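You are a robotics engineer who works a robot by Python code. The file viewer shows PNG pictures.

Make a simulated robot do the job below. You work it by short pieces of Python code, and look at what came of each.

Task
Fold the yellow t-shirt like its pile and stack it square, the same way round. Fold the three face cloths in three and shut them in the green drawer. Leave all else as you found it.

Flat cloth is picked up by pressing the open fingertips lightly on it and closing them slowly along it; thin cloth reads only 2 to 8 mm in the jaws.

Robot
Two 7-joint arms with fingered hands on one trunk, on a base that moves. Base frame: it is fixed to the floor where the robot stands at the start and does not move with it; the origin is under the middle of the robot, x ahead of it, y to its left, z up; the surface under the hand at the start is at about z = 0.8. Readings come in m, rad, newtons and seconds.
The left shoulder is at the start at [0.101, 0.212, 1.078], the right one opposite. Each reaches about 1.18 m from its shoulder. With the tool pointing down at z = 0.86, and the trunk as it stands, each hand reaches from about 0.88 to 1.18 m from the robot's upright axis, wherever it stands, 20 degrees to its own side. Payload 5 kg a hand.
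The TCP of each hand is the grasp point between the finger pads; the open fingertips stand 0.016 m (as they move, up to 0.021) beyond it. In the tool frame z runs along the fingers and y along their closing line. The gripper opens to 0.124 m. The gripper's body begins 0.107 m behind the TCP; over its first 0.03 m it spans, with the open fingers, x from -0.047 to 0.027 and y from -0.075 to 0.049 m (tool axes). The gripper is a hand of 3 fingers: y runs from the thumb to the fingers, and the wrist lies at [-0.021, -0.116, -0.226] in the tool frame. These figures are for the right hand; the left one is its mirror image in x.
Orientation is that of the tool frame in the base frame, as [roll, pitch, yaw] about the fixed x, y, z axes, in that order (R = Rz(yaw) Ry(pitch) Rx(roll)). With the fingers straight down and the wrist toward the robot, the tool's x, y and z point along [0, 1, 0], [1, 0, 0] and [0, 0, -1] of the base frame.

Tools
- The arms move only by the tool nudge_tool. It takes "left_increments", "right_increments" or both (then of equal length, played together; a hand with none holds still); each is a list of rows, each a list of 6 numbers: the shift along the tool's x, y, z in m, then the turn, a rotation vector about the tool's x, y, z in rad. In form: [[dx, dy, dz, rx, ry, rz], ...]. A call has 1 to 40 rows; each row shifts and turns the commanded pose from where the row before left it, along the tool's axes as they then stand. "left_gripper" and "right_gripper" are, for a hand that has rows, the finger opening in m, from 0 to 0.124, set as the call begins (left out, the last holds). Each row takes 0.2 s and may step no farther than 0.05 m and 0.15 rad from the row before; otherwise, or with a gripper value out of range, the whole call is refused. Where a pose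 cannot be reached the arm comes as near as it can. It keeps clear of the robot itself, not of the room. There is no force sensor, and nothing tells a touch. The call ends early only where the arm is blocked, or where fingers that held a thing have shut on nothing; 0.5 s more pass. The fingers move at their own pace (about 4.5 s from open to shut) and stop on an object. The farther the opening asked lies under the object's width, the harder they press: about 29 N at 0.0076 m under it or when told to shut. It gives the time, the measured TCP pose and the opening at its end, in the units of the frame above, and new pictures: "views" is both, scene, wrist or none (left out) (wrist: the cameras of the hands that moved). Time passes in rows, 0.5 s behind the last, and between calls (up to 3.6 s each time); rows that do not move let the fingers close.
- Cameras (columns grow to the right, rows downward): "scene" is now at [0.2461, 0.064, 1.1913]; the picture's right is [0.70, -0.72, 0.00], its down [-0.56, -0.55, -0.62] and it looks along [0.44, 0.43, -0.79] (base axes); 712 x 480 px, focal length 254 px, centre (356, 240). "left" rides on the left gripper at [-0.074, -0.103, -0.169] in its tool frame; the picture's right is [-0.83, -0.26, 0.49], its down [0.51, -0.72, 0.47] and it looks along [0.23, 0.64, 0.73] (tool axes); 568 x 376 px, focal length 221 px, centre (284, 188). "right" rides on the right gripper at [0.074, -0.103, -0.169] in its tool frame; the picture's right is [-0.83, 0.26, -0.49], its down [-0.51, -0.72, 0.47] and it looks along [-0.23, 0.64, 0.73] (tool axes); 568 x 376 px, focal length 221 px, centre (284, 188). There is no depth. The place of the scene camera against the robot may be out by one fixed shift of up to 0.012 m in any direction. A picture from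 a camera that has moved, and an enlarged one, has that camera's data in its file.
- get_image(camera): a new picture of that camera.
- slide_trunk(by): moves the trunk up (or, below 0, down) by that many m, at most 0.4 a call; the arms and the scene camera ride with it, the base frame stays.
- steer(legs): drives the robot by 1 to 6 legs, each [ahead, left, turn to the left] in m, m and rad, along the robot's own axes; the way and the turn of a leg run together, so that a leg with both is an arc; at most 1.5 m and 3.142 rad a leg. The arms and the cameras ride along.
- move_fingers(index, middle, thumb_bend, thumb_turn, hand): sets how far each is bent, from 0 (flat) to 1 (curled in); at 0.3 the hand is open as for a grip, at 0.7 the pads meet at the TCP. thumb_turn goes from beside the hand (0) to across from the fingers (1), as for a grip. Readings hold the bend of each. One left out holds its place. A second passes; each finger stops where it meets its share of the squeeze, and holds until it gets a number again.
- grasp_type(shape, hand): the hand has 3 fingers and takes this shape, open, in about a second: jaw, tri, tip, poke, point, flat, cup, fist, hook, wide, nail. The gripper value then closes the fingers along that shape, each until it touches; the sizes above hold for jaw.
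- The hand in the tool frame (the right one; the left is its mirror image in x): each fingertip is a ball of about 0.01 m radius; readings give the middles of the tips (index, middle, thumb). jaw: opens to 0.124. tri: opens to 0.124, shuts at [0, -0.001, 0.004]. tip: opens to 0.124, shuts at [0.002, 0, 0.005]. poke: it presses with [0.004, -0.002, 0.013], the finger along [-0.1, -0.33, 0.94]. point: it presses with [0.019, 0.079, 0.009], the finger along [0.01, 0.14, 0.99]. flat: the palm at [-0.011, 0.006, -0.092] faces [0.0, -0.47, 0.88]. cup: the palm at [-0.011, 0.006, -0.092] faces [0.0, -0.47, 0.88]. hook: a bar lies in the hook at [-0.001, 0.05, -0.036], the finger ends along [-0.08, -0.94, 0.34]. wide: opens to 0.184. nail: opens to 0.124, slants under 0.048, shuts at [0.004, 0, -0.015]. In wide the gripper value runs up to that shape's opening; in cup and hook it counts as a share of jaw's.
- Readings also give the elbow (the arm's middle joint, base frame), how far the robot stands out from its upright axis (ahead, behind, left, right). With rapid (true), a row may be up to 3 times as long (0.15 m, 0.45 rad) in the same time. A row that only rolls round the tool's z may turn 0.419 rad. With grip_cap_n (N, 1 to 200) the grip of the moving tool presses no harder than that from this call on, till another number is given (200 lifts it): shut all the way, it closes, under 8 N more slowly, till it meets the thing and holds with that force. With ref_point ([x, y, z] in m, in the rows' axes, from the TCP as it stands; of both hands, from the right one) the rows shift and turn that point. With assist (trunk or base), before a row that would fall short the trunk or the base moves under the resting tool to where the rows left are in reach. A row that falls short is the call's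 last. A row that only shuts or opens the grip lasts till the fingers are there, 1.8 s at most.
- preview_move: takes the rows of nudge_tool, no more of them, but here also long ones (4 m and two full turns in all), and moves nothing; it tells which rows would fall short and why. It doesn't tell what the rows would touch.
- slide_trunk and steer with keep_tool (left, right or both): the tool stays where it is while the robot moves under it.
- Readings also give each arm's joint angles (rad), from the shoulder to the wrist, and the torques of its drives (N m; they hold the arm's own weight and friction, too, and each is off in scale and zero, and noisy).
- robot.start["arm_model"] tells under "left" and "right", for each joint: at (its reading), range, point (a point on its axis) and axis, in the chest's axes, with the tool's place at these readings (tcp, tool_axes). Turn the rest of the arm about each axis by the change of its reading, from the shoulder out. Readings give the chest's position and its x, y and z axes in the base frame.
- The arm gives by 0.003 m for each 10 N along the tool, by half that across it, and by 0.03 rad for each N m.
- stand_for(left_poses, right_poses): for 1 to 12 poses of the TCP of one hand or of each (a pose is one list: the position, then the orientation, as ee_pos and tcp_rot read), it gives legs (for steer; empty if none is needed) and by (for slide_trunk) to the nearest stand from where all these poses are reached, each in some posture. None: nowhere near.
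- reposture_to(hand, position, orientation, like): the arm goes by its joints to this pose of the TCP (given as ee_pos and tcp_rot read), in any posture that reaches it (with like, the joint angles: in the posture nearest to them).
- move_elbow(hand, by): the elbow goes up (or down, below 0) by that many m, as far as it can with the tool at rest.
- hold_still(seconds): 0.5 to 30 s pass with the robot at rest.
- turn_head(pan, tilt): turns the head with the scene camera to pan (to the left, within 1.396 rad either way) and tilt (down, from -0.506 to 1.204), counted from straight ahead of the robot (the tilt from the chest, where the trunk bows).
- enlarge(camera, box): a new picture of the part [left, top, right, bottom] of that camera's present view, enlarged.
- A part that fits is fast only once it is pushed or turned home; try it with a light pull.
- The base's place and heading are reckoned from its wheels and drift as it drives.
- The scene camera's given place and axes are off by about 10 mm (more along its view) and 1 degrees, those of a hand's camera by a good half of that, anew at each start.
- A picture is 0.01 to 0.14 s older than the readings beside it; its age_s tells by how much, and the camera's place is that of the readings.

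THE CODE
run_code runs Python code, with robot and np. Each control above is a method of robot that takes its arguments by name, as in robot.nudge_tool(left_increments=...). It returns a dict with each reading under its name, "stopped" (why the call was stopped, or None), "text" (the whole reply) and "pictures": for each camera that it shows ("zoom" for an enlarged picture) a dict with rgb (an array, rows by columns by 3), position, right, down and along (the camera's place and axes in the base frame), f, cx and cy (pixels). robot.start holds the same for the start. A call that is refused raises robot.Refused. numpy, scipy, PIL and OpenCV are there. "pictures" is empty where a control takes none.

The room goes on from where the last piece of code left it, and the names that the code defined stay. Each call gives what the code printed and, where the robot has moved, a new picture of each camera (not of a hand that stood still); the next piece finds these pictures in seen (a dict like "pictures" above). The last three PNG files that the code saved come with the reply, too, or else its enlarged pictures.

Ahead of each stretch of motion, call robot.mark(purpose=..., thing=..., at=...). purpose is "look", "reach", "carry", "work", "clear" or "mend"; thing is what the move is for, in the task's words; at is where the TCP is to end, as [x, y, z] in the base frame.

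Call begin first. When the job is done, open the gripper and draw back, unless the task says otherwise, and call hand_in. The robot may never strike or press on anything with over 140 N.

Request:
begin()

```text
The code runs in /workdir/runs/start0.
time: 0.0
left_ee_pos: [0.4753, 0.5896, 0.8509]
left_tcp_rot: [-3.133, 0.002, 1.576]
left_grip_width: 0.1236
left_shape: jaw
left_bend: [0.3, 0.3, 0.3, 0.97]
left_fingertips: [[-0.0091, 0.0708, 0.0041], [0.0157, 0.0709, 0.0049], [0.0003, -0.0715, 0.002]]
left_joint angles: [0.056, 0.951, 1.012, 2.215, 1.246, -1.484, 0.099]
left_joint torques: [7.06, 42.9, 7.76, 4.6, 0.14, 1.7, -0.35]
left_elbow: [-0.0221, 0.6191, 0.8558]
right_ee_pos: [0.6567, 0.1118, 0.9218]
right_tcp_rot: [3.131, 0.0, 1.572]
right_grip_width: 0.1237
right_shape: jaw
right_bend: [0.3, 0.3, 0.3, 0.97]
right_fingertips: [[0.0093, 0.0708, 0.004], [-0.0165, 0.0722, 0.0047], [0.0, -0.0721, 0.0016]]
right_joint angles: [2.286, 0.37, -1.492, 2.059, -2.114, 1.693, -1.508]
right_joint torques: [40.59, -0.92, 17.19, 0.28, -1.13, -0.11, 0.02]
right_elbow: [0.5579, -0.351, 1.1161]
trunk travel left (down, up): [-0.266, 0.297]
robot x, y, heading: [0.003, -0.0018, -0.005]
stands out: [0.75, 0.3, 0.71, 0.42]
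chest position: [0.0849, 0.0, 1.0897]
chest axes: [[0.803, -0.0001, -0.596], [0.0001, 1.0, 0.0], [0.596, -0.0001, 0.803]]
head pan, tilt: [0.773, 0.908]
at 0 s; pictures: scene, right, left
```

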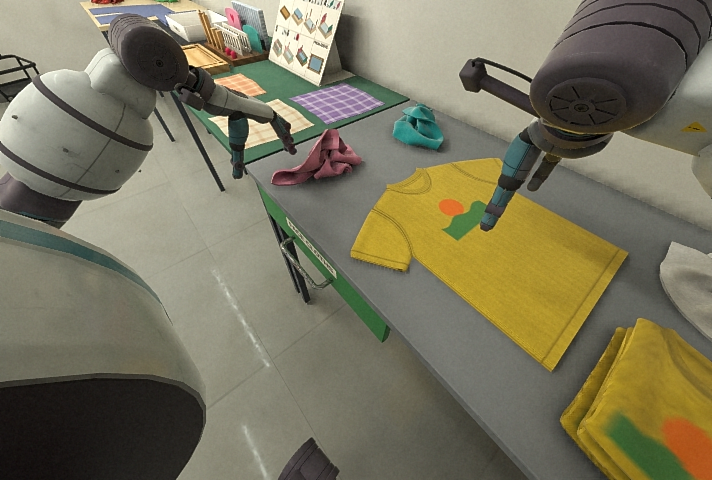

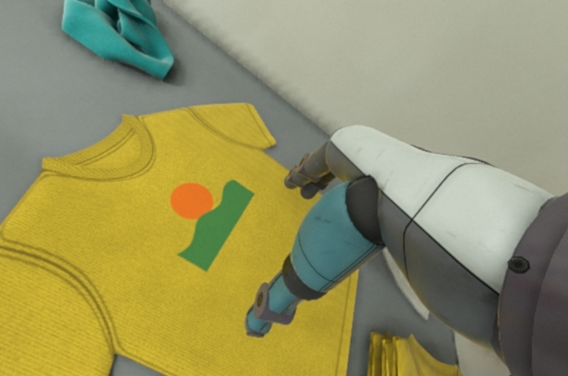

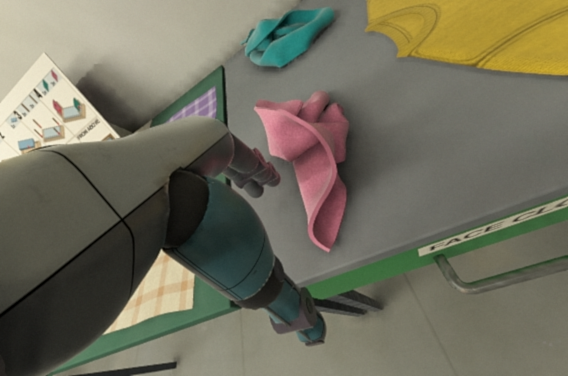

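```python
print(robot.start.keys())
for k,v in robot.start['pictures'].items():
    print(k,{a:b for a,b in v.items() if a!='rgb'})
print(robot.start['arm_model'])
z=robot.enlarge(camera='scene',box=[150,0,450,200])
z=robot.enlarge(camera='scene',box=[500,240,712,480])
import os;print(os.getcwd(),os.listdir('.'))
```

```text
dict_keys(['stopped', 'text', 'time', 'left_ee_pos', 'left_tcp_rot', 'left_grip_width', 'left_shape', 'left_bend', 'left_fingertips', 'left_joint angles', 'left_joint torques', 'left_elbow', 'right_ee_pos', 'right_tcp_rot', 'right_grip_width', 'right_shape', 'right_bend', 'right_fingertips', 'right_joint angles', 'right_joint torques', 'right_elbow', 'trunk travel left (down, up)', 'robot x, y, heading', 'stands out', 'chest position', 'chest axes', 'head pan, tilt', 'pictures', 'arm_model'])
scene {'position': array([0.2461, 0.064 , 1.1913]), 'right': array([ 0.6981, -0.716 ,  0.    ]), 'down': array([-0.5642, -0.5501, -0.6158]), 'along': array([ 0.4409,  0.4299, -0.7879]), 'f': 254.2, 'cx': 356.0, 'cy': 240.0, 'age_s': 0.03}
right {'position': array([0.5521, 0.1851, 1.0898]), 'right': array([ 0.2597, -0.8291,  0.4952]), 'down': array([-0.7157, -0.5095, -0.4777]), 'along': array([ 0.6483, -0.2303, -0.7257]), 'f': 220.7, 'cx': 284.0, 'cy': 188.0, 'age_s': 0.042}
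left {'position': array([0.374 , 0.5165, 1.0212]), 'right': array([-0.2615, -0.8334, -0.4871]), 'down': array([-0.729 ,  0.5012, -0.4662]), 'along': array([ 0.6326,  0.2332, -0.7385]), 'f': 220.7, 'cx': 284.0, 'cy': 188.0, 'age_s': 0.02}
{'left': {'at': [0.05672, 0.95103, 1.01212, 2.2143, 1.24686, -1.48318, 0.10001], 'range': [[-1.15192, 2.96706], [-0.40143, 2.56563], [-2.56563, 2.56563], [0.03491, 2.51327], [-2.86234, 2.86234], [-2.00713, 2.00713], [-3.00197, 3.00197]], 'point': [[0.02, 0.128, 0.0], [0.02, 0.2117, 0.0], [0.0247, 0.3286, -0.0832], [0.0533, 0.6188, -0.2516], [0.1175, 0.6395, -0.1223], [0.2293, 0.6111, 0.1549], [0.2819, 0.6112, 0.1389]], 'axis': [[0.0, -1.0, 0.0], [0.9984, 0.0, 0.0566], [-0.0329, -0.814, 0.5799], [0.871, -0.3079, -0.3827], [-0.3723, 0.0944, -0.9233], [-0.0265, -0.9955, -0.0911], [-0.9568, -0.0011, 0.2909]], 'slides': [False, False, False, False, False, False, False], 'tcp': [0.4557, 0.5899, 0.041], 'tool_axes': [[-0.0025, 1.0, -0.0045], [0.8081, 0.0047, 0.589], [0.589, -0.0021, -0.8081]]}, 'right': {'at': [2.28621, 0.37001, -1.49295, 2.05966, -2.11359, 1.69279, -1.50866], 'range': [[-1.15192, 2.96706], [-0.40143, 2.56563], [-2.56563, 2.56563], [0.03491, 2.51327], [-2.86234, 2.86234], [-2.00713, 2.00713], [-3.00197, 3.00197]], 'point': [[0.02, -0.1279, 0.0], [0.02, -0.2117, 0.0], [0.121, -0.2636, 0.0878], [0.3646, -0.3513, 0.3032], [0.3715, -0.2072, 0.3238], [0.3309, 0.0902, 0.3158], [0.3838, 0.0903, 0.3008]], 'axis': [[0.0, -1.0, 0.0], [0.6559, 0.0, -0.7548], [0.7038, -0.3616, 0.6115], [-0.6752, -0.0725, 0.7341], [-0.1353, 0.9904, -0.0266], [-0.2722, -0.063, -0.9602], [0.9621, 0.0012, -0.2728]], 'slides': [False, False, False, False, False, False, False], 'tcp': [0.5594, 0.1119, 0.206], 'tool_axes': [[-0.0014, 1.0, -0.0005], [0.7969, 0.0014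, 0.6041], [0.6041, 0.0005, -0.7969]]}}
/workdir/runs/start0 ['now.json', '.link', '.new', '.mark', '.shown', 'printed.txt', 'pics']
at 0 s; pictures: 002_zoom.png, 003_zoom.png
```

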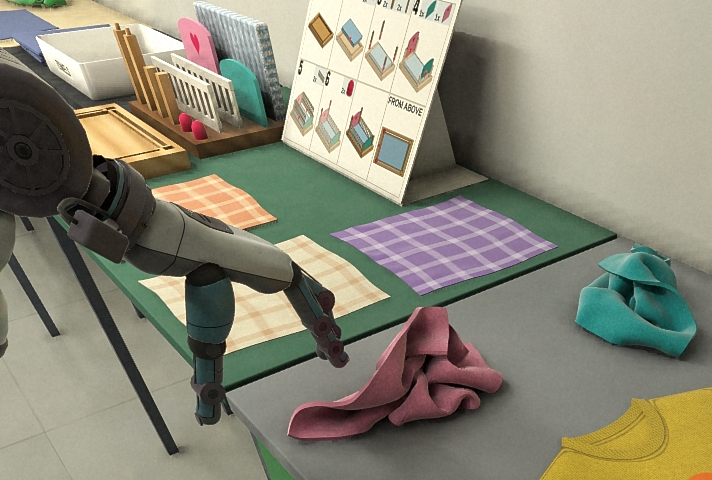

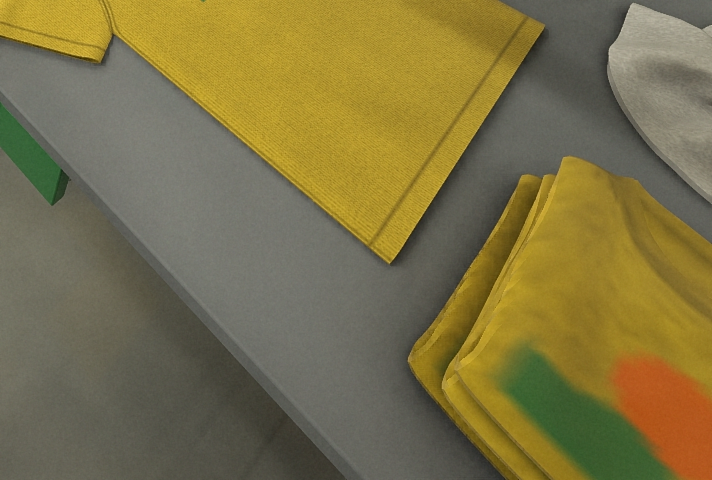

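```python
from PIL import Image
import cv2
P0=dict(robot.start['pictures'])
robot.mark(purpose="look",thing="table with the piles",at=[0.657,0.112,0.922])
r=robot.turn_head(pan=-0.45,tilt=0.6)
print(r['text'])
S1=r['pictures']['scene']
print({a:b for a,b in S1.items() if a!='rgb'})
```

```text
time: 1.8
left_ee_pos: [0.4753, 0.5896, 0.8509]
left_tcp_rot: [-3.133, 0.002, 1.576]
left_grip_width: 0.1236
left_shape: jaw
left_bend: [0.3, 0.3, 0.3, 0.97]
left_fingertips: [[-0.0091, 0.0708, 0.0041], [0.0157, 0.0709, 0.0049], [0.0003, -0.0715, 0.002]]
left_joint angles: [0.056, 0.951, 1.012, 2.215, 1.246, -1.484, 0.099]
left_joint torques: [6.95, 42.57, 7.69, 4.15, 0.13, 1.66, -0.34]
left_elbow: [-0.0221, 0.6191, 0.8558]
right_ee_pos: [0.6567, 0.1118, 0.9218]
right_tcp_rot: [3.131, 0.0, 1.572]
right_grip_width: 0.1237
right_shape: jaw
right_bend: [0.3, 0.3, 0.3, 0.97]
right_fingertips: [[0.0093, 0.0708, 0.004], [-0.0165, 0.0722, 0.0047], [0.0, -0.0721, 0.0016]]
right_joint angles: [2.286, 0.37, -1.492, 2.059, -2.114, 1.693, -1.508]
right_joint torques: [41.39, -0.96, 16.63, -1.14, -1.28, -0.36, -0.12]
right_elbow: [0.5579, -0.351, 1.1161]
trunk travel left (down, up): [-0.266, 0.297]
robot x, y, heading: [0.003, -0.0018, -0.005]
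stands out: [0.75, 0.3, 0.71, 0.42]
chest position: [0.0849, 0.0, 1.0897]
chest axes: [[0.803, -0.0001, -0.596], [0.0001, 1.0, 0.0], [0.596, -0.0001, 0.803]]
head pan, tilt: [-0.45, 0.6]
{'position': array([ 0.28  , -0.0483,  1.2226]), 'right': array([-0.4361, -0.8999,  0.    ]), 'down': array([-0.5087,  0.2465, -0.8249]), 'along': array([ 0.7423, -0.3597, -0.5653]), 'f': 254.2, 'cx': 356.0, 'cy': 240.0, 'age_s': 0.045}
at 2 s; pictures: scene
```

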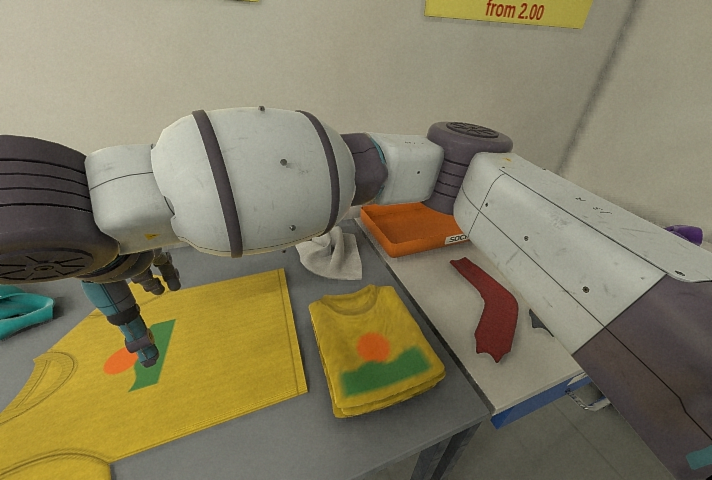

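```python
Z1=robot.enlarge(camera='scene',box=[270,265,490,430])['pictures']['zoom']
Z2=robot.enlarge(camera='scene',box=[270,200,400,300])['pictures']['zoom']
Z3=robot.enlarge(camera='scene',box=[310,350,460,430])['pictures']['zoom']
print({a:b for a,b in Z1.items() if a!='rgb'},Z1['rgb'].shape)
```

```text
{'position': array([ 0.28  , -0.0483,  1.2226]), 'right': array([-0.4361, -0.8999,  0.    ]), 'down': array([-0.5087,  0.2465, -0.8249]), 'along': array([ 0.7423, -0.3597, -0.5653]), 'f': 739.4, 'cx': 286.2, 'cy': -72.7, 'age_s': 0.045} (480, 712, 3)
at 2 s; pictures: 006_zoom.png, 007_zoom.png, 008_zoom.png
```

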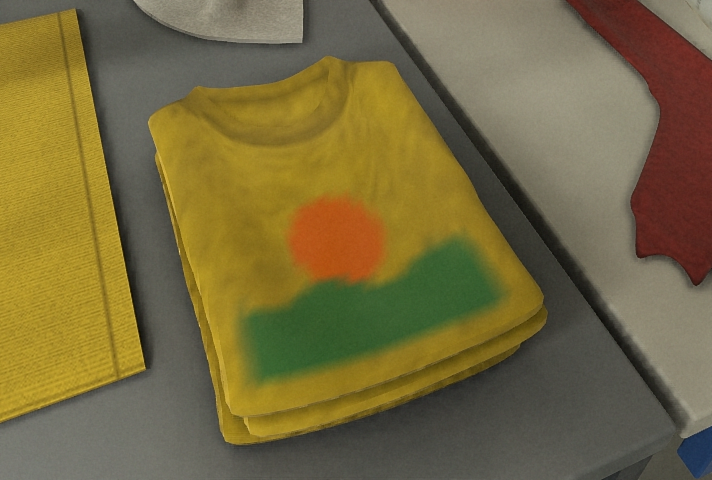

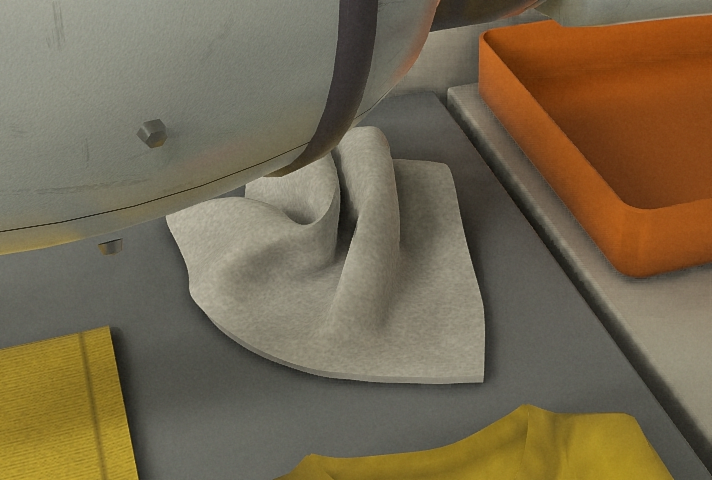

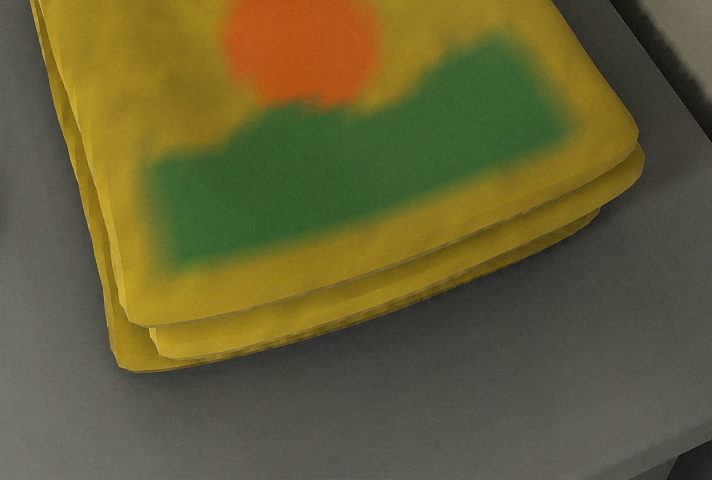

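```python
from scipy.spatial.transform import Rotation as Rot
def ray(c,u,v):
    d=np.array(c['along'])+np.array(c['right'])*(u-c['cx'])/c['f']+np.array(c['down'])*(v-c['cy'])/c['f']
    return np.array(c['position']),d/np.linalg.norm(d)
def onz(c,u,v,z=0.8):
    p,d=ray(c,u,v); return p+d*(z-p[2])/d[2]
def proj(c,P):
    P=np.asarray(P)-np.array(c['position'])
    w=P@np.array(c['along'])
    return np.stack([c['cx']+c['f']*(P@np.array(c['right']))/w,c['cy']+c['f']*(P@np.array(c['down']))/w],-1)
def tri(*obs):
    A=np.zeros((3,3));b=np.zeros(3);rs=[]
    for c,u,v in obs:
        p,d=ray(c,u,v);M=np.eye(3)-np.outer(d,d);A+=M;b+=M@p;rs.append((M,p))
    X=np.linalg.solve(A,b)
    return X,[round(float(np.linalg.norm(M@(X-p))),4) for M,p in rs]
def ortho(c,xr=(0.3,1.15),yr=(-0.6,0.8),z=0.8,s=800,name=None,grid=0.05):
    W=int((yr[1]-yr[0])*s);H=int((xr[1]-xr[0])*s)
    jj,ii=np.meshgrid(np.arange(W),np.arange(H))
    P=np.stack([xr[1]-ii/s,yr[1]-jj/s,np.full(ii.shape,z)],-1)
    uv=proj(c,P).astype(np.float32)
    w=(P-np.array(c['position']))@np.array(c['along'])
    uv[w<=0]=-1
    im=cv2.remap(np.ascontiguousarray(c['rgb']),uv[...,0],uv[...,1],cv2.INTER_CUBIC)
    if grid:
        ov=im.copy()
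        for x in np.arange(np.ceil(xr[0]/grid)*grid,xr[1],grid):
            i=int(round((xr[1]-x)*s));cv2.line(ov,(0,i),(W,i),(255,255,255),1)
        for y in np.arange(np.ceil(yr[0]/grid)*grid,yr[1],grid):
            j=int(round((yr[1]-y)*s));cv2.line(ov,(j,0),(j,H),(255,255,255),1)
        im=cv2.addWeighted(ov,0.3,im,0.7,0)
        for x in np.arange(np.ceil(xr[0]/grid)*grid,xr[1],grid):
            i=int(round((xr[1]-x)*s));cv2.putText(im,'%.2f'%x,(2,i+4),0,0.38,(0,255,255),1)
        for y in np.arange(np.ceil(yr[0]/grid)*grid,yr[1],grid):
            j=int(round((yr[1]-y)*s));cv2.putText(im,'%.2f'%y,(j-16,12),0,0.38,(0,255,255),1)
    if name: Image.fromarray(im).save(name)
    return im
S0=P0['scene'];R0=P0['right'];L0=P0['left']
ortho(S0,name='a.png');ortho(S1,name='b.png');ortho(R0,name='c.png')
print(tri((S0,451,207),(R0,192,201),(S1,119,360)))
print(tri((S0,416,168),(R0,124,115)))
print(tri((S0,388,185),(R0,44,158),(S1,35,359),(L0,399,57)))
print(tri((S0,628,251),(S1,284,268)))
print(tri((S0,553,371),(S1,307,392)))
print(tri((S0,271,181),(L0,328,251)))
```

```text
(array([0.70125215, 0.21226911, 0.78358898]), [0.0133, 0.0085, 0.0133])
(array([0.81813694, 0.3830537 , 0.73476757]), [0.0077, 0.0077])
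(array([0.68007254, 0.34968295, 0.79733168]), [0.0304, 0.0217, 0.0552, 0.0108])
(array([ 0.7607725 , -0.09477986,  0.83197647]), [0.0009, 0.0009])
(array([ 0.46301091, -0.06264893,  0.84768458]), [0.0018, 0.0018])
(array([0.46259605, 0.56811168, 0.78390634]), [0.0025, 0.0025])
at 2 s; pictures: a.png, b.png, c.png
```

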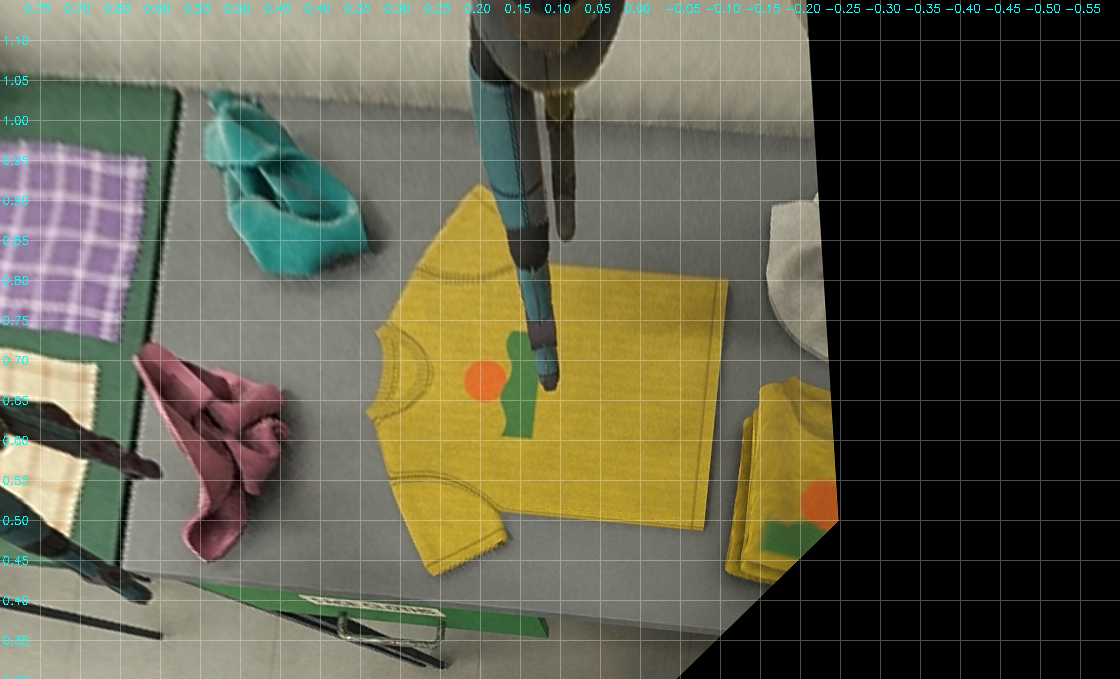

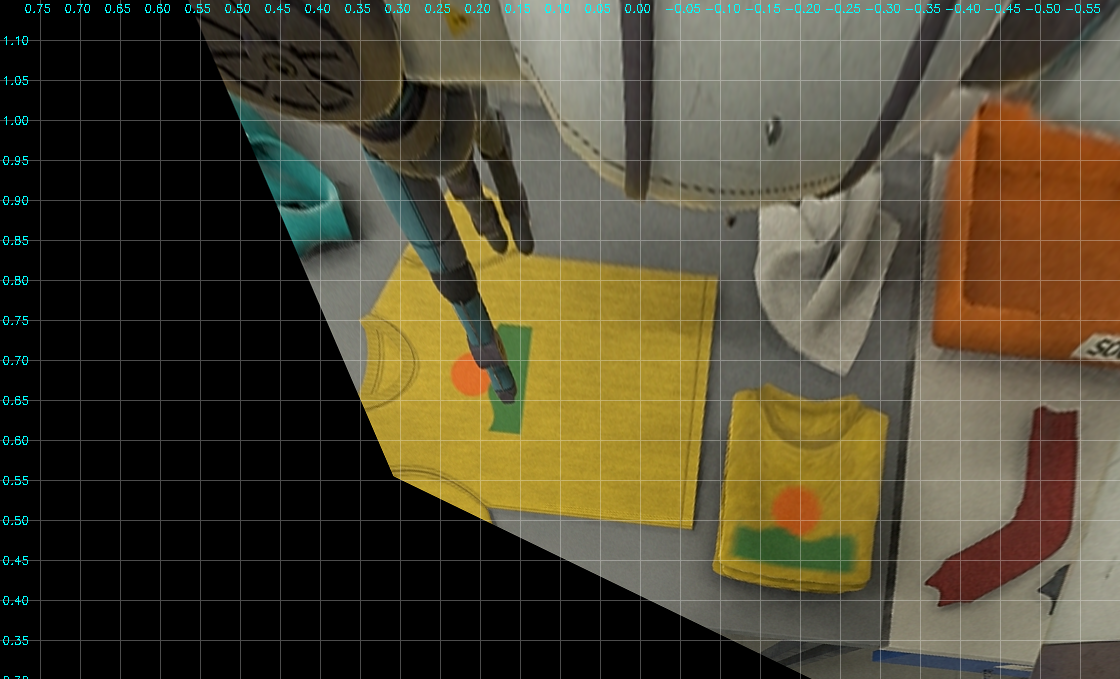

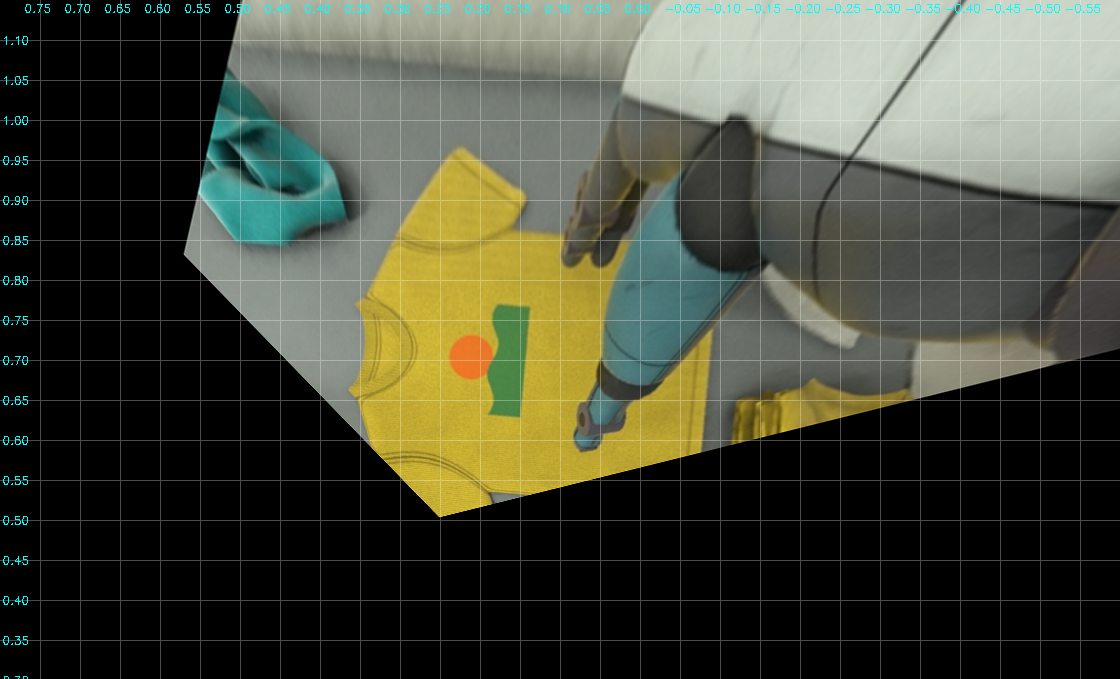

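```python
import time
Za=robot.enlarge(camera='right',box=[20,90,200,210])['pictures']['zoom']
Zb=robot.enlarge(camera='right',box=[170,80,320,180])['pictures']['zoom']
Zc=robot.enlarge(camera='scene',box=[250,360,340,420])['pictures']['zoom']
```

```text
at 2 s; pictures: 009_zoom.png, 010_zoom.png, 011_zoom.png
```

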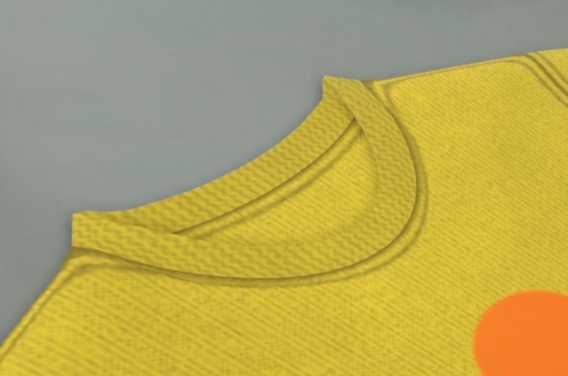

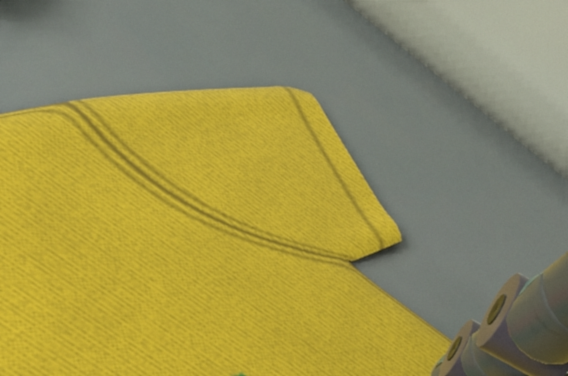

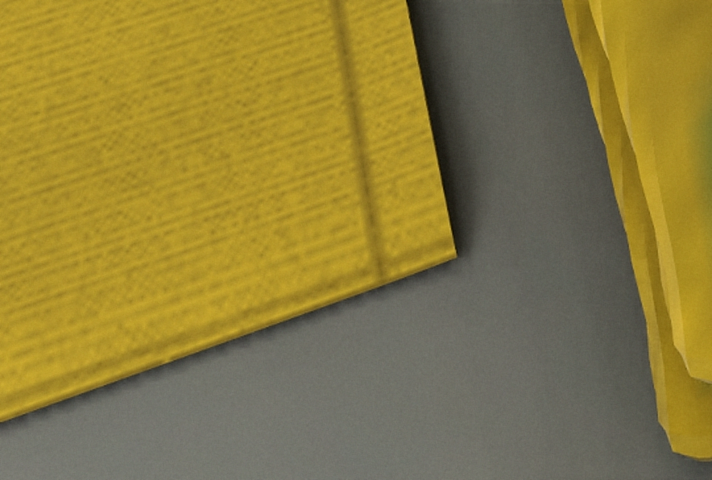

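```python
from scipy.optimize import least_squares
AM=robot.start['arm_model']
ST=dict(r)
def chestT(st):
    return np.array(st['chest position']),np.array(st['chest axes']).T
def rodr(a,t):
    K=np.array([[0,-a[2],a[1]],[a[2],0,-a[0]],[-a[1],a[0],0]])
    return np.eye(3)+np.sin(t)*K+(1-np.cos(t))*K@K
def fk_c(h,q):
    m=AM[h];R=np.eye(3);t=np.zeros(3);pts=[];axs=[]
    for i in range(7):
        a=np.array(m['axis'][i]);a=a/np.linalg.norm(a);p=np.array(m['point'][i])
        pts.append(R@p+t);axs.append(R@a)
        Ri=rodr(a,q[i]-m['at'][i]);ti=p-Ri@p
        t=R@ti+t;R=R@Ri
    return R@np.array(m['tcp'])+t,R@np.array(m['tool_axes']).T,np.array(pts),np.array(axs)
def fk(h,q,ch=None):
    cp,cR=ch if ch is not None else chestT(ST)
    p,R,pts,axs=fk_c(h,q)
    return cp+cR@p,cR@R,cp+pts@cR.T,axs@cR.T
for h in ['left','right']:
    p,R,pts,axs=fk(h,ST[h+'_joint angles'])
    print(h,p,Rot.from_matrix(R).as_euler('xyz'));print(pts.round(3));print(axs.round(2))
    print('wrist pts in tool',((pts[4:]-p)@R).round(3),(axs[4:]@R).round(2))
    print(np.linalg.norm(pts[3]-pts[1]),np.linalg.norm(pts[5]-pts[3]))
    p,R,pts,axs=fk_c(h,np.zeros(7));print('zero',p.round(3),R.round(2),pts.round(3),axs.round(2))
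import inspect
print([x for x in dir(robot) if not x.startswith('_')])
```

```text
left [0.47496319 0.58981351 0.85068045] [-3.13159565e+00  4.16220726e-04  1.57444318e+00]
[[ 0.101  0.128  1.078]
 [ 0.101  0.212  1.078]
 [ 0.055  0.329  1.008]
 [-0.022  0.619  0.856]
 [ 0.106  0.639  0.921]
 [ 0.361  0.611  1.077]
 [ 0.394  0.611  1.033]]
[[-0.   -1.    0.  ]
 [ 0.84 -0.   -0.55]
 [ 0.32 -0.81  0.49]
 [ 0.47 -0.31 -0.83]
 [-0.85  0.1  -0.52]
 [-0.08 -1.   -0.06]
 [-0.59 -0.    0.8 ]]
wrist pts in tool [[ 0.051 -0.369 -0.067]
 [ 0.021 -0.116 -0.225]
 [ 0.021 -0.083 -0.182]] [[ 0.1  -0.84  0.53]
 [-1.   -0.08  0.06]
 [-0.   -0.6  -0.8 ]]
0.479740782073796 0.4430381127419743
zero [-0.023  0.19  -1.17 ] [[-0.   0.8 -0.6]
 [ 1.   0.  -0. ]
 [-0.  -0.6 -0.8]] [[ 0.02   0.128  0.   ]
 [ 0.02   0.212  0.   ]
 [ 0.02   0.212 -0.144]
 [ 0.056  0.212 -0.478]
 [ 0.02   0.212 -0.62 ]
 [ 0.02   0.212 -0.92 ]
 [ 0.02   0.212 -0.975]] [[ 0. -1.  0.]
 [ 1.  0. -0.]
 [ 0. -0.  1.]
 [ 0. -1.  0.]
 [ 0.  0.  1.]
 [ 0. -1.  0.]
 [ 0.  0.  1.]]
right [0.65728347 0.11193778 0.92215836] [ 3.13094761e+00 -1.70833706e-03  1.57083849e+00]
[[ 0.101 -0.128  1.078]
 [ 0.101 -0.212  1.078]
 [ 0.234 -0.264  1.088]
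 [ 0.558 -0.351  1.116]
 [ 0.576 -0.207  1.128]
 [ 0.539  0.09   1.146]
 [ 0.573  0.09   1.103]]
[[-0.   -1.    0.  ]
 [ 0.08  0.   -1.  ]
 [ 0.93 -0.36  0.07]
 [-0.1  -0.07  0.99]
 [-0.12  0.99  0.06]
 [-0.79 -0.06 -0.61]
 [ 0.61  0.   -0.79]]
wrist pts in tool [[-0.319 -0.079 -0.208]
 [-0.021 -0.116 -0.226]
 [-0.021 -0.083 -0.182]] [[ 0.99 -0.12 -0.06]
 [-0.06 -0.8   0.6 ]
 [-0.    0.6   0.8 ]]
0.4797688492664953 0.44296371830871006
zero [-0.023 -0.19  -1.17 ] [[ 0.   0.8 -0.6]
 [ 1.  -0.   0. ]
 [-0.  -0.6 -0.8]] [[ 0.02  -0.128  0.   ]
 [ 0.02  -0.212  0.   ]
 [ 0.02  -0.212 -0.144]
 [ 0.056 -0.212 -0.478]
 [ 0.02  -0.212 -0.62 ]
 [ 0.02  -0.212 -0.92 ]
 [ 0.02  -0.212 -0.975]] [[ 0. -1.  0.]
 [-1.  0.  0.]
 [-0.  0. -1.]
 [-0. -1.  0.]
 [-0. -0. -1.]
 [-0. -1.  0.]
 [-0. -0. -1.]]
['Refused', 'start']
at 2 s; pictures: none, as the robot has not moved
```

```python
def brief(r):
    global ST
    ST.update({k:v for k,v in r.items() if k not in('pictures','text')})
    print('t',r.get('time'),'stopped',r.get('stopped'))
    for h in ['left','right']:
        print(h,r[h+'_ee_pos'],r[h+'_tcp_rot'],'w',r[h+'_grip_width'],'q',r[h+'_joint angles'],'elb',r[h+'_elbow'])
    print('chest',r['chest position'],r['chest axes'][0],'base',r['robot x, y, heading'],'trunk',r['trunk travel left (down, up)'])
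t0=time.time()
robot.mark(purpose="reach",thing="yellow t-shirt",at=[0.657,0.112,0.922])
r=robot.slide_trunk(by=0.27,keep_tool='both');brief(r)
r=robot.turn_head(pan=0.2,tilt=0.95);brief(r)
S2=r['pictures']['scene'];print({a:b for a,b in S2.items() if a!='rgb'})
print(time.time()-t0)
```

```text
t 6.5 stopped None
left [0.4749, 0.5897, 0.8502] [-3.131, 0.002, 1.573] w 0.1236 q [-0.134, 0.702, 0.485, 1.915, 0.876, -1.15, -0.126] elb [-0.069, 0.533, 1.01]
right [0.6568, 0.1117, 0.9207] [3.133, 0.002, 1.576] w 0.1237 q [1.688, 0.312, -1.887, 1.799, -2.449, 1.302, -1.407] elb [0.4889, -0.3258, 1.2879]
chest [0.0083, 0.0002, 1.3571] [0.9733, -0.0001, -0.2294] base [0.003, -0.0018, -0.005] trunk [-0.536, 0.027]
t 8.0 stopped None
left [0.4749, 0.5897, 0.8504] [-3.131, 0.002, 1.573] w 0.1236 q [-0.134, 0.702, 0.485, 1.915, 0.876, -1.148, -0.126] elb [-0.069, 0.533, 1.01]
right [0.6567, 0.1116, 0.9214] [3.131, 0.002, 1.576] w 0.1237 q [1.688, 0.312, -1.887, 1.801, -2.449, 1.302, -1.407] elb [0.4889, -0.3258, 1.2879]
chest [0.0082, 0.0002, 1.357] [0.9733, -0.0001, -0.2294] base [0.003, -0.0018, -0.005] trunk [-0.536, 0.027]
{'position': array([0.1516, 0.0175, 1.4864]), 'right': array([ 0.1984, -0.9801,  0.    ]), 'down': array([-0.7968, -0.1613, -0.5824]), 'along': array([ 0.5708,  0.1156, -0.8129]), 'f': 254.2, 'cx': 356.0, 'cy': 240.0, 'age_s': 0.024}
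6.845337390899658
at 8 s; pictures: scene
```

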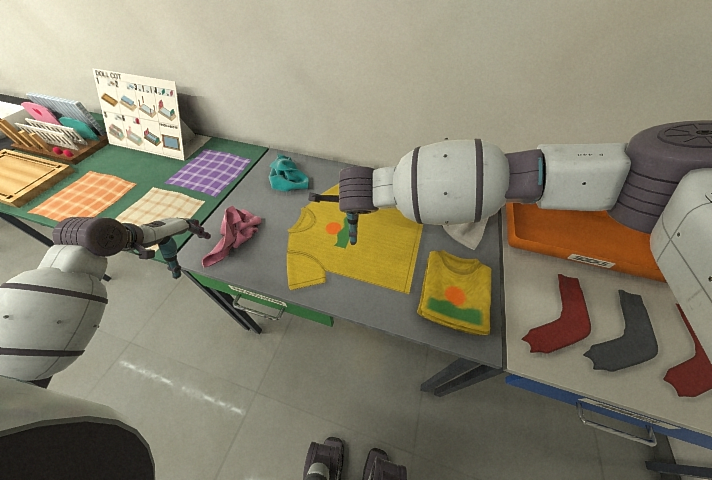

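```python
def zoom(cam,box): return robot.enlarge(camera=cam,box=[int(b) for b in box])['pictures']['zoom']
Z2a=zoom('scene',[270,185,430,300])
Z2b=zoom('scene',[395,235,515,345])
Z2c=zoom('scene',[275,245,345,295])
```

```text
at 8 s; pictures: 015_zoom.png, 016_zoom.png, 017_zoom.png
```

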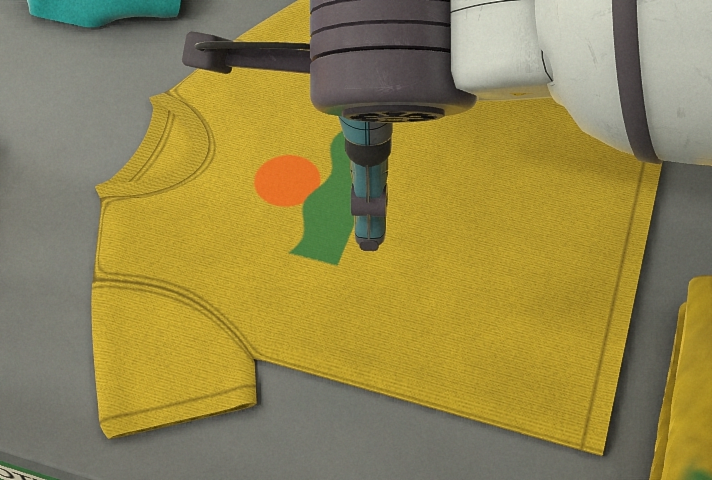

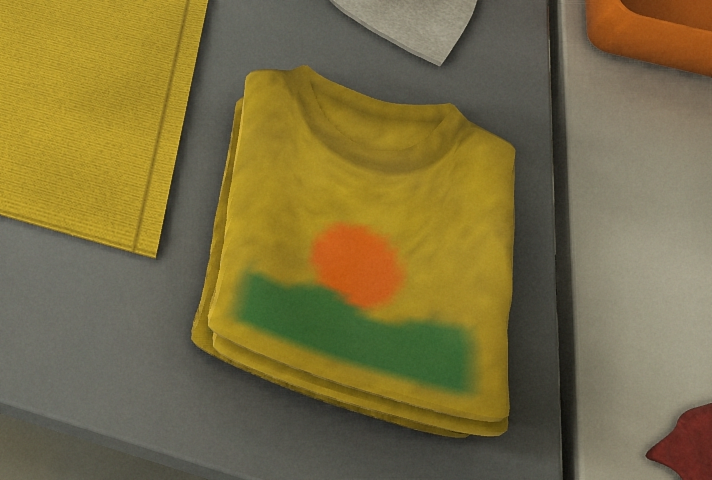

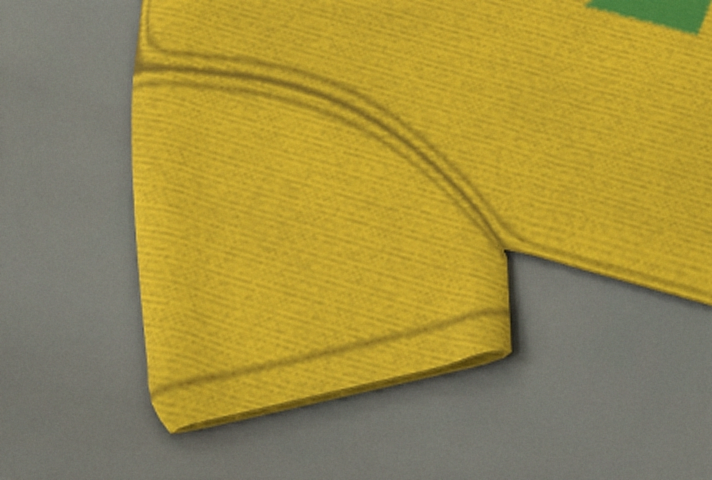

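```python
OBS=[] # (camtype, pic, name, u, v, sigma)
def add(ct,c,sig=1.5,**pts):
    for k,(u,v) in pts.items(): OBS.append((ct,c,k,u,v,sig))
add('scene',Z2a,2,sun=(287,181),gnb=(337,265),gnt=(289,254),cn=(95,188),cf=(150,98),un=(255,359),hn=(604,456),sbn=(257,404),stn=(108,438))
add('scene',Z2c,4,un=(505,250),sbn=(511,352),stn=(173,433),gnb=(698,34))
add('right',R0,1.2,sun=(192,201),gnb=(207,271),gnt=(179,255),gfb=(253,194),un=(115,353))
add('right',Za,3,cn=(73,213),cf=(324,76))
add('right',Zb,3,uf=(351,262),sbf=(402,240),stf=(305,89))
add('scene',S0,1.2,sun=(451,207),gnb=(458,240),gnt=(442,229),hn=(553,371),hf=(628,251),un=(413,259),cn=(387,184),cf=(416,168))
add('scene',S1,1.2,gfb=(174,321),gnb=(156,383),gnt=(129,393),cf=(35,359),un=(110,462))
add('scene',Zc,4,hn=(457,257))
add('scene',Z2,3,hf=(108,326))
add('left',L0,1.2,cn=(399,57),cf=(367,29))
CAL={k:np.zeros(6) for k in['scene','left','right']};CAL['shift']=np.zeros(3)
def corr(ct,c,cal=None):
    cal=cal or CAL
    A=np.array([c['right'],c['down'],c['along']]).T
    U,_,Vt=np.linalg.svd(A);A=U@Vt
    e=cal[ct];p=np.array(c['position'])+A@e[:3]+(cal['shift'] if ct=='scene' else 0)
    A=A@Rot.from_rotvec(e[3:]).as_matrix()
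    d=dict(c);d.update(position=p,right=A[:,0],down=A[:,1],along=A[:,2]);return d
FIX={}   # known 3D points: name->(xyz,sigma)
FREE=set() # names not on the shirt plane
def ba(zprior=(0.805,0.015),verbose=True):
    names=sorted({o[2] for o in OBS})
    X0=[]
    for n in names:
        o=[o for o in OBS if o[2]==n][0]
        X0.append(FIX[n][0] if n in FIX else onz(o[1],o[3],o[4],0.8))
    x0=np.concatenate([np.zeros(21),[0.8],np.ravel(X0)])
    def unp(x): return {'scene':x[:6],'left':x[6:12],'right':x[12:18],'shift':x[18:21]},x[21],dict(zip(names,x[22:].reshape(-1,3)))
    def f(x):
        cal,z,X=unp(x);res=[];cache={}
        for ct,c,n,u,v,s in OBS:
            if id(c) not in cache: cache[id(c)]=corr(ct,c,cal)
            res+=list((proj(cache[id(c)],X[n])-[u,v])/s)
        res+=list(cal['scene']/np.array([.006,.006,.012,.012,.012,.012]))+list(cal['shift']/.006)
        for k in['left','right']: res+=list(cal[k]/np.array([.004,.004,.007,.007,.007,.007]))
        res.append((z-zprior[0])/zprior[1])
        for n in names:
            if n in FIX: res+=list((X[n]-FIX[n][0])/FIX[n][1])
            elif n not in FREE: res.append((X[n][2]-z)/0.002)
        return np.array(res)
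    s=least_squares(f,x0,loss='soft_l1',x_scale=0.01)
    cal,z,X=unp(s.x);CAL.update(cal)
    C=np.linalg.inv(s.jac.T@s.jac)
    if verbose:
        print('z',round(z,4),'+-',np.sqrt(C[21,21]).round(4),'cost',s.cost,len(OBS))
        for k in cal: print(k,cal[k].round(4))
        for i,n in enumerate(names): print(n,X[n].round(4),np.sqrt(np.diag(C)[22+3*i:25+3*i]).round(4))
        rr=f(s.x)[:2*len(OBS)].reshape(-1,2)
        print([(o[0],o[2],e.round(1).tolist()) for o,e in zip(OBS,rr) if np.abs(e).max()>1.5])
    return z,X
zs,LM=ba()
R1=robot.get_image(camera='right')['pictures']['right'];L1=robot.get_image(camera='left')['pictures']['left']
def tips(h,st=None):
    st=st or ST
    R=Rot.from_euler('xyz',st[h+'_tcp_rot']).as_matrix()
    return np.array(st[h+'_ee_pos'])+np.array(st[h+'_fingertips'])@R.T
Zrt=zoom('right',[220,280,310,345]);Zrf=zoom('right',[265,150,355,215]);Zst=zoom('scene',[330,215,375,255])
for nm,ct,c in[('a','right',Zrt),('b','right',Zrf),('c','scene',Zst)]:
    im=c['rgb'].copy();cc=corr(ct,c)
    for t in tips('right'):
        uv=proj(cc,t);rad=cc['f']*0.01/((t-cc['position'])@cc['along'])
        cv2.circle(im,tuple(int(x) for x in uv),int(rad),(255,0,0),1)
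    Image.fromarray(im).save(nm+'.png')
```

```text
z 0.7977 +- 0.0055 cost 10.64377389836167 40
scene [ 0.0007 -0.0072 -0.0013  0.0273  0.002  -0.0011]
left [-0.0016 -0.0002  0.0044 -0.0015 -0.0017 -0.0008]
right [ 0.0014  0.0007 -0.0019 -0.0039  0.0046  0.0079]
shift [-0.0018 -0.0003 -0.0005]
cf [0.7749 0.3542 0.798 ] [0.0061 0.0042 0.0056]
cn [0.6657 0.3655 0.7977] [0.0052 0.0041 0.0055]
gfb [0.7656 0.1358 0.7977] [0.0063 0.0041 0.0058]
gnb [0.6289 0.1476 0.7981] [0.005  0.0038 0.0058]
gnt [0.6321 0.1869 0.7977] [0.005  0.0038 0.0058]
hf [ 0.8409 -0.1077  0.7975] [0.0076 0.005  0.0059]
hn [ 0.5054 -0.0738  0.7982] [0.0046 0.0044 0.0059]
sbf [0.9062 0.1354 0.7977] [0.0085 0.0048 0.0059]
sbn [0.4964 0.1775 0.7977] [0.0047 0.0039 0.0059]
stf [0.9715 0.2229 0.7977] [0.0097 0.0047 0.0059]
stn [0.4487 0.2734 0.7977] [0.0046 0.0039 0.0059]
sun [0.7044 0.2087 0.7981] [0.0056 0.004  0.0058]
uf [0.8692 0.1546 0.7977] [0.0078 0.0045 0.0059]
un [0.5336 0.189  0.7963] [0.0046 0.0037 0.0058]
[('scene', 'un', [-0.0, -2.3])]
at 8 s; pictures: a.png, b.png, c.png
```

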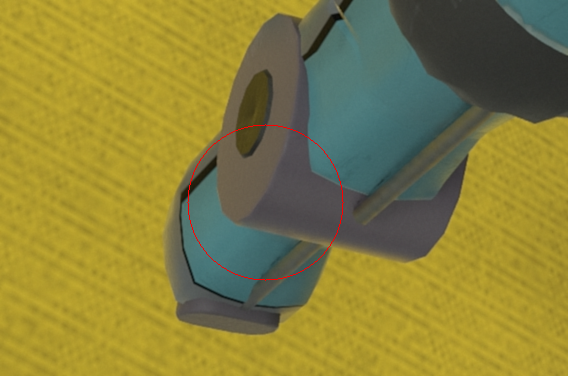

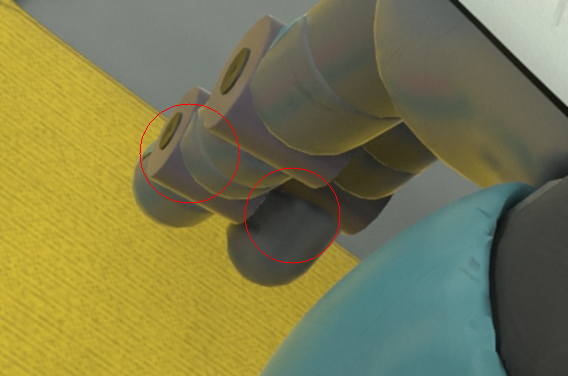

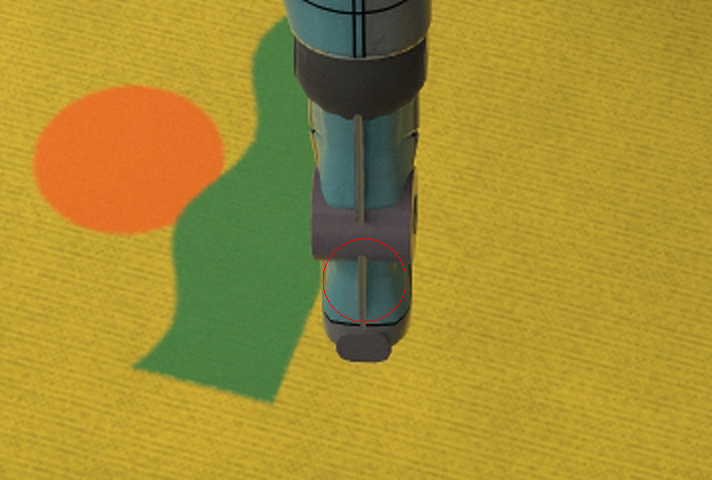

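```python
Zlt=zoom('left',[265,290,355,355]);Zlf=zoom('left',[215,145,305,210]);Zsl=zoom('scene',[140,205,240,290])
for nm,ct,c in[('a','left',Zlt),('b','left',Zlf),('c','scene',Zsl)]:
    im=c['rgb'].copy();cc=corr(ct,c)
    for t in tips('left'):
        uv=proj(cc,t);rad=cc['f']*0.01/((t-cc['position'])@cc['along']);print(nm,uv.round(),round(rad))
        cv2.circle(im,tuple(int(x) for x in uv),int(rad),(255,255,0),1)
    Image.fromarray(im).save(nm+'.png')
```

```text
a [  75. -650.] 51
a [ -25. -584.] 50
a [268. 177.] 81
b [364. 189.] 51
b [265. 255.] 50
b [ 557. 1016.] 81
c [452. 190.] 18
c [413. 184.] 18
c [279. 401.] 20
at 8 s; pictures: a.png, b.png, c.png
```

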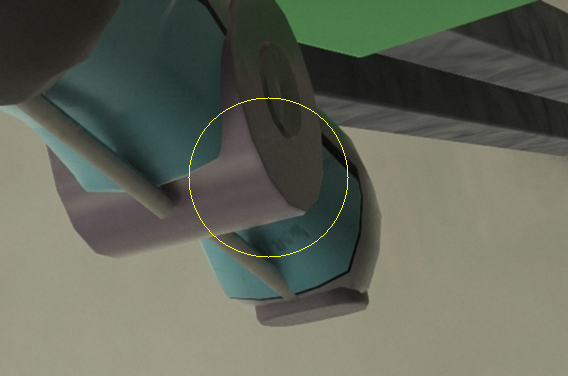

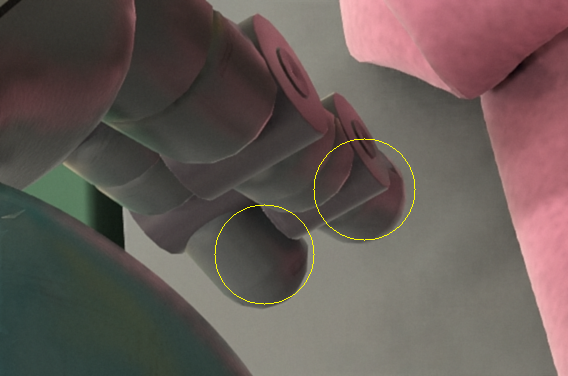

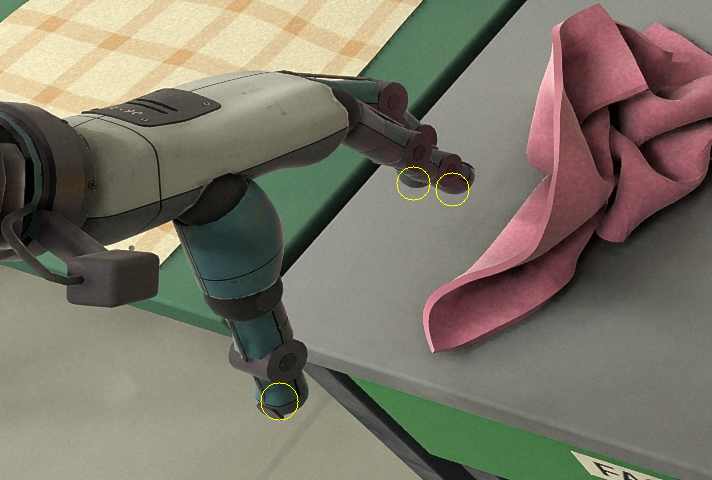

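```python
tl=tips('left');tr=tips('right')
for n,p in zip(['li','lm','lt'],tl): FIX[n]=(p,0.002);FIX['s'+n]=(p,0.004)
for n,p in zip(['ri','rm','rt'],tr): FIX[n]=(p,0.002);FIX['s'+n]=(p,0.004)
add('left',Zlf,5,li=(355,193),lm=(259,259));add('left',Zlt,25,lt=(297,238))
add('right',Zrf,5,ri=(180,182),rm=(275,240));add('right',Zrt,25,rt=(240,255))
add('scene',Zsl,3,sli=(455,176),slm=(415,172),slt=(281,393));add('scene',Zst,10,srt=(366,308))
zs,LM=ba()
ortho(corr('scene',S2),z=zs-0.004,name='a.png',xr=(0.3,1.12),yr=(-0.45,0.75),s=900)
```

```text
z 0.795 +- 0.0036 cost 17.60546742056577 50
scene [-0.0014 -0.0078 -0.0015  0.0278  0.0006 -0.0054]
left [-0.0017 -0.0011  0.012   0.0002 -0.0014 -0.0024]
right [ 0.0028 -0.003  -0.0012 -0.004   0.0052  0.0014]
shift [-0.0013 -0.005   0.0013]
cf [0.7795 0.3563 0.7952] [0.0039 0.0023 0.0037]
cn [0.6694 0.3675 0.7948] [0.0031 0.0022 0.0037]
gfb [0.772  0.1354 0.795 ] [0.0043 0.0022 0.004 ]
gnb [0.6331 0.147  0.7954] [0.0029 0.0019 0.0039]
gnt [0.6364 0.1867 0.7948] [0.0029 0.0019 0.0039]
hf [ 0.8491 -0.1107  0.7949] [0.006  0.0035 0.0041]
hn [ 0.5093 -0.0773  0.7955] [0.0029 0.0032 0.0042]
li [0.546  0.5816 0.8463] [0.0017 0.0015 0.0018]
lm [0.546  0.6054 0.8449] [0.0017 0.0015 0.0017]
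lt [0.4027 0.5893 0.8489] [0.002  0.0019 0.002 ]
ri [0.7263 0.1208 0.9172] [0.002  0.0015 0.0019]
rm [0.7281 0.0963 0.916 ] [0.0019 0.0016 0.0022]
rt [0.5838 0.1112 0.9189] [0.002  0.0018 0.002 ]
sbf [0.915  0.1354 0.795 ] [0.0065 0.0028 0.0041]
sbn [0.4992 0.1767 0.795 ] [0.0028 0.0021 0.0041]
sli [0.5516 0.5812 0.8487] [0.0037 0.0033 0.0041]
slm [0.5503 0.6061 0.8476] [0.0035 0.0033 0.0039]
slt [0.4061 0.59   0.8502] [0.0029 0.0032 0.0034]
srt [0.5821 0.1092 0.9169] [0.0038 0.0028 0.0042]
stf [0.9802 0.2245 0.795 ] [0.0077 0.0028 0.0041]
stn [0.4507 0.2731 0.795 ] [0.0026 0.0021 0.0041]
sun [0.7094 0.2091 0.7953] [0.0036 0.0019 0.0041]
uf [0.8774 0.1547 0.795 ] [0.0058 0.0025 0.0041]
un [0.5364 0.1883 0.7937] [0.0025 0.0017 0.0039]
[('scene', 'un', [0.0, -2.1]), ('scene', 'cf', [-1.6, 0.5])]
at 8 s; pictures: a.png
```

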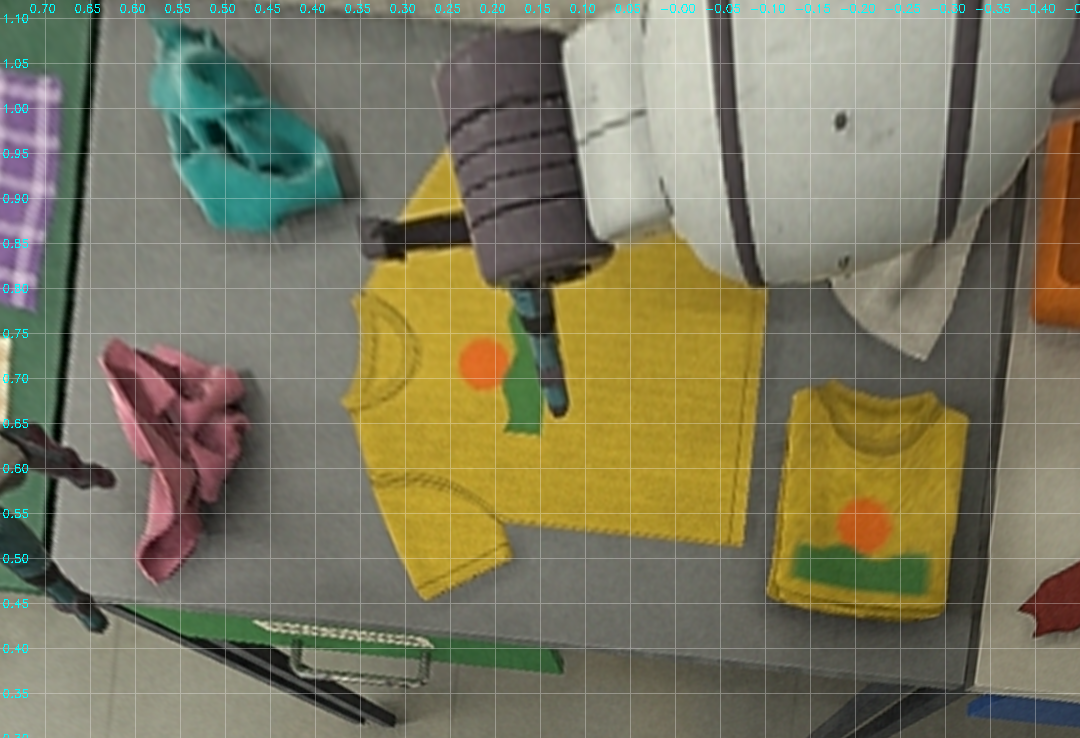

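```python
a=corr('scene',Z1);b=corr('scene',Z2b)
PILE={}
for n,p,q in[('fl',(148,121),(246,72)),('fr',(392,63),(515,148)),('nl',(230,414),(209,324)),('nr',(545,302),(508,421)),('sun',(336,240),(357,265)),('cl',(195,87),(304,66)),('cr',(332,56),(452,104)),('bnl',(224,440),(191,340))]:
    X,e=tri((a,*p),(b,*q));PILE[n]=X;print(n,X.round(4),e)
ortho(b,z=0.83,xr=(0.38,0.70),yr=(-0.38,-0.04),s=2200,name='a.png',grid=0.02)
O=(LM['hn']+LM['hf'])/2;V=LM['hf']-LM['hn'];V[2]=0;V/=np.linalg.norm(V);U=np.array([-V[1],V[0],0])
print(O,U,V,np.degrees(np.arctan2(V[1],V[0])))
for n in['hn','hf','cn','cf','un','uf','sbn','sbf','stn','stf','sun','gnb','gfb']: print(n,((LM[n]-O)@U).round(3),((LM[n]-O)@V).round(3))
```

```text
fl [ 0.6469 -0.1234  0.8378] [0.0011, 0.0011]
fr [ 0.6006 -0.2918  0.8649] [0.0005, 0.0005]
nl [ 0.4485 -0.1052  0.8415] [0.0005, 0.0005]
nr [ 0.4182 -0.2702  0.8598] [0.0006, 0.0006]
sun [ 0.4929 -0.1867  0.8677] [0.0004, 0.0004]
cl [ 0.6465 -0.1591  0.856 ] [0.0009, 0.0009]
cr [ 0.6282 -0.2564  0.8628] [0.0023, 0.0023]
bnl [ 0.4689 -0.1074  0.7666] [0.0001, 0.0001]
[ 0.67919881 -0.09396925  0.79517131] [0.09784045 0.99520211 0.        ] [ 0.99520211 -0.09784045  0.        ] -5.6148276727586355
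hn -0.0 -0.171
hf -0.0 0.171
cn 0.458 -0.055
cf 0.458 0.056
un 0.267 -0.17
uf 0.267 0.173
sbn 0.252 -0.206
sbf 0.251 0.212
stn 0.343 -0.263
stf 0.346 0.268
sun 0.305 0.0
gnb 0.235 -0.069
gfb 0.237 0.07
at 8 s; pictures: a.png
```

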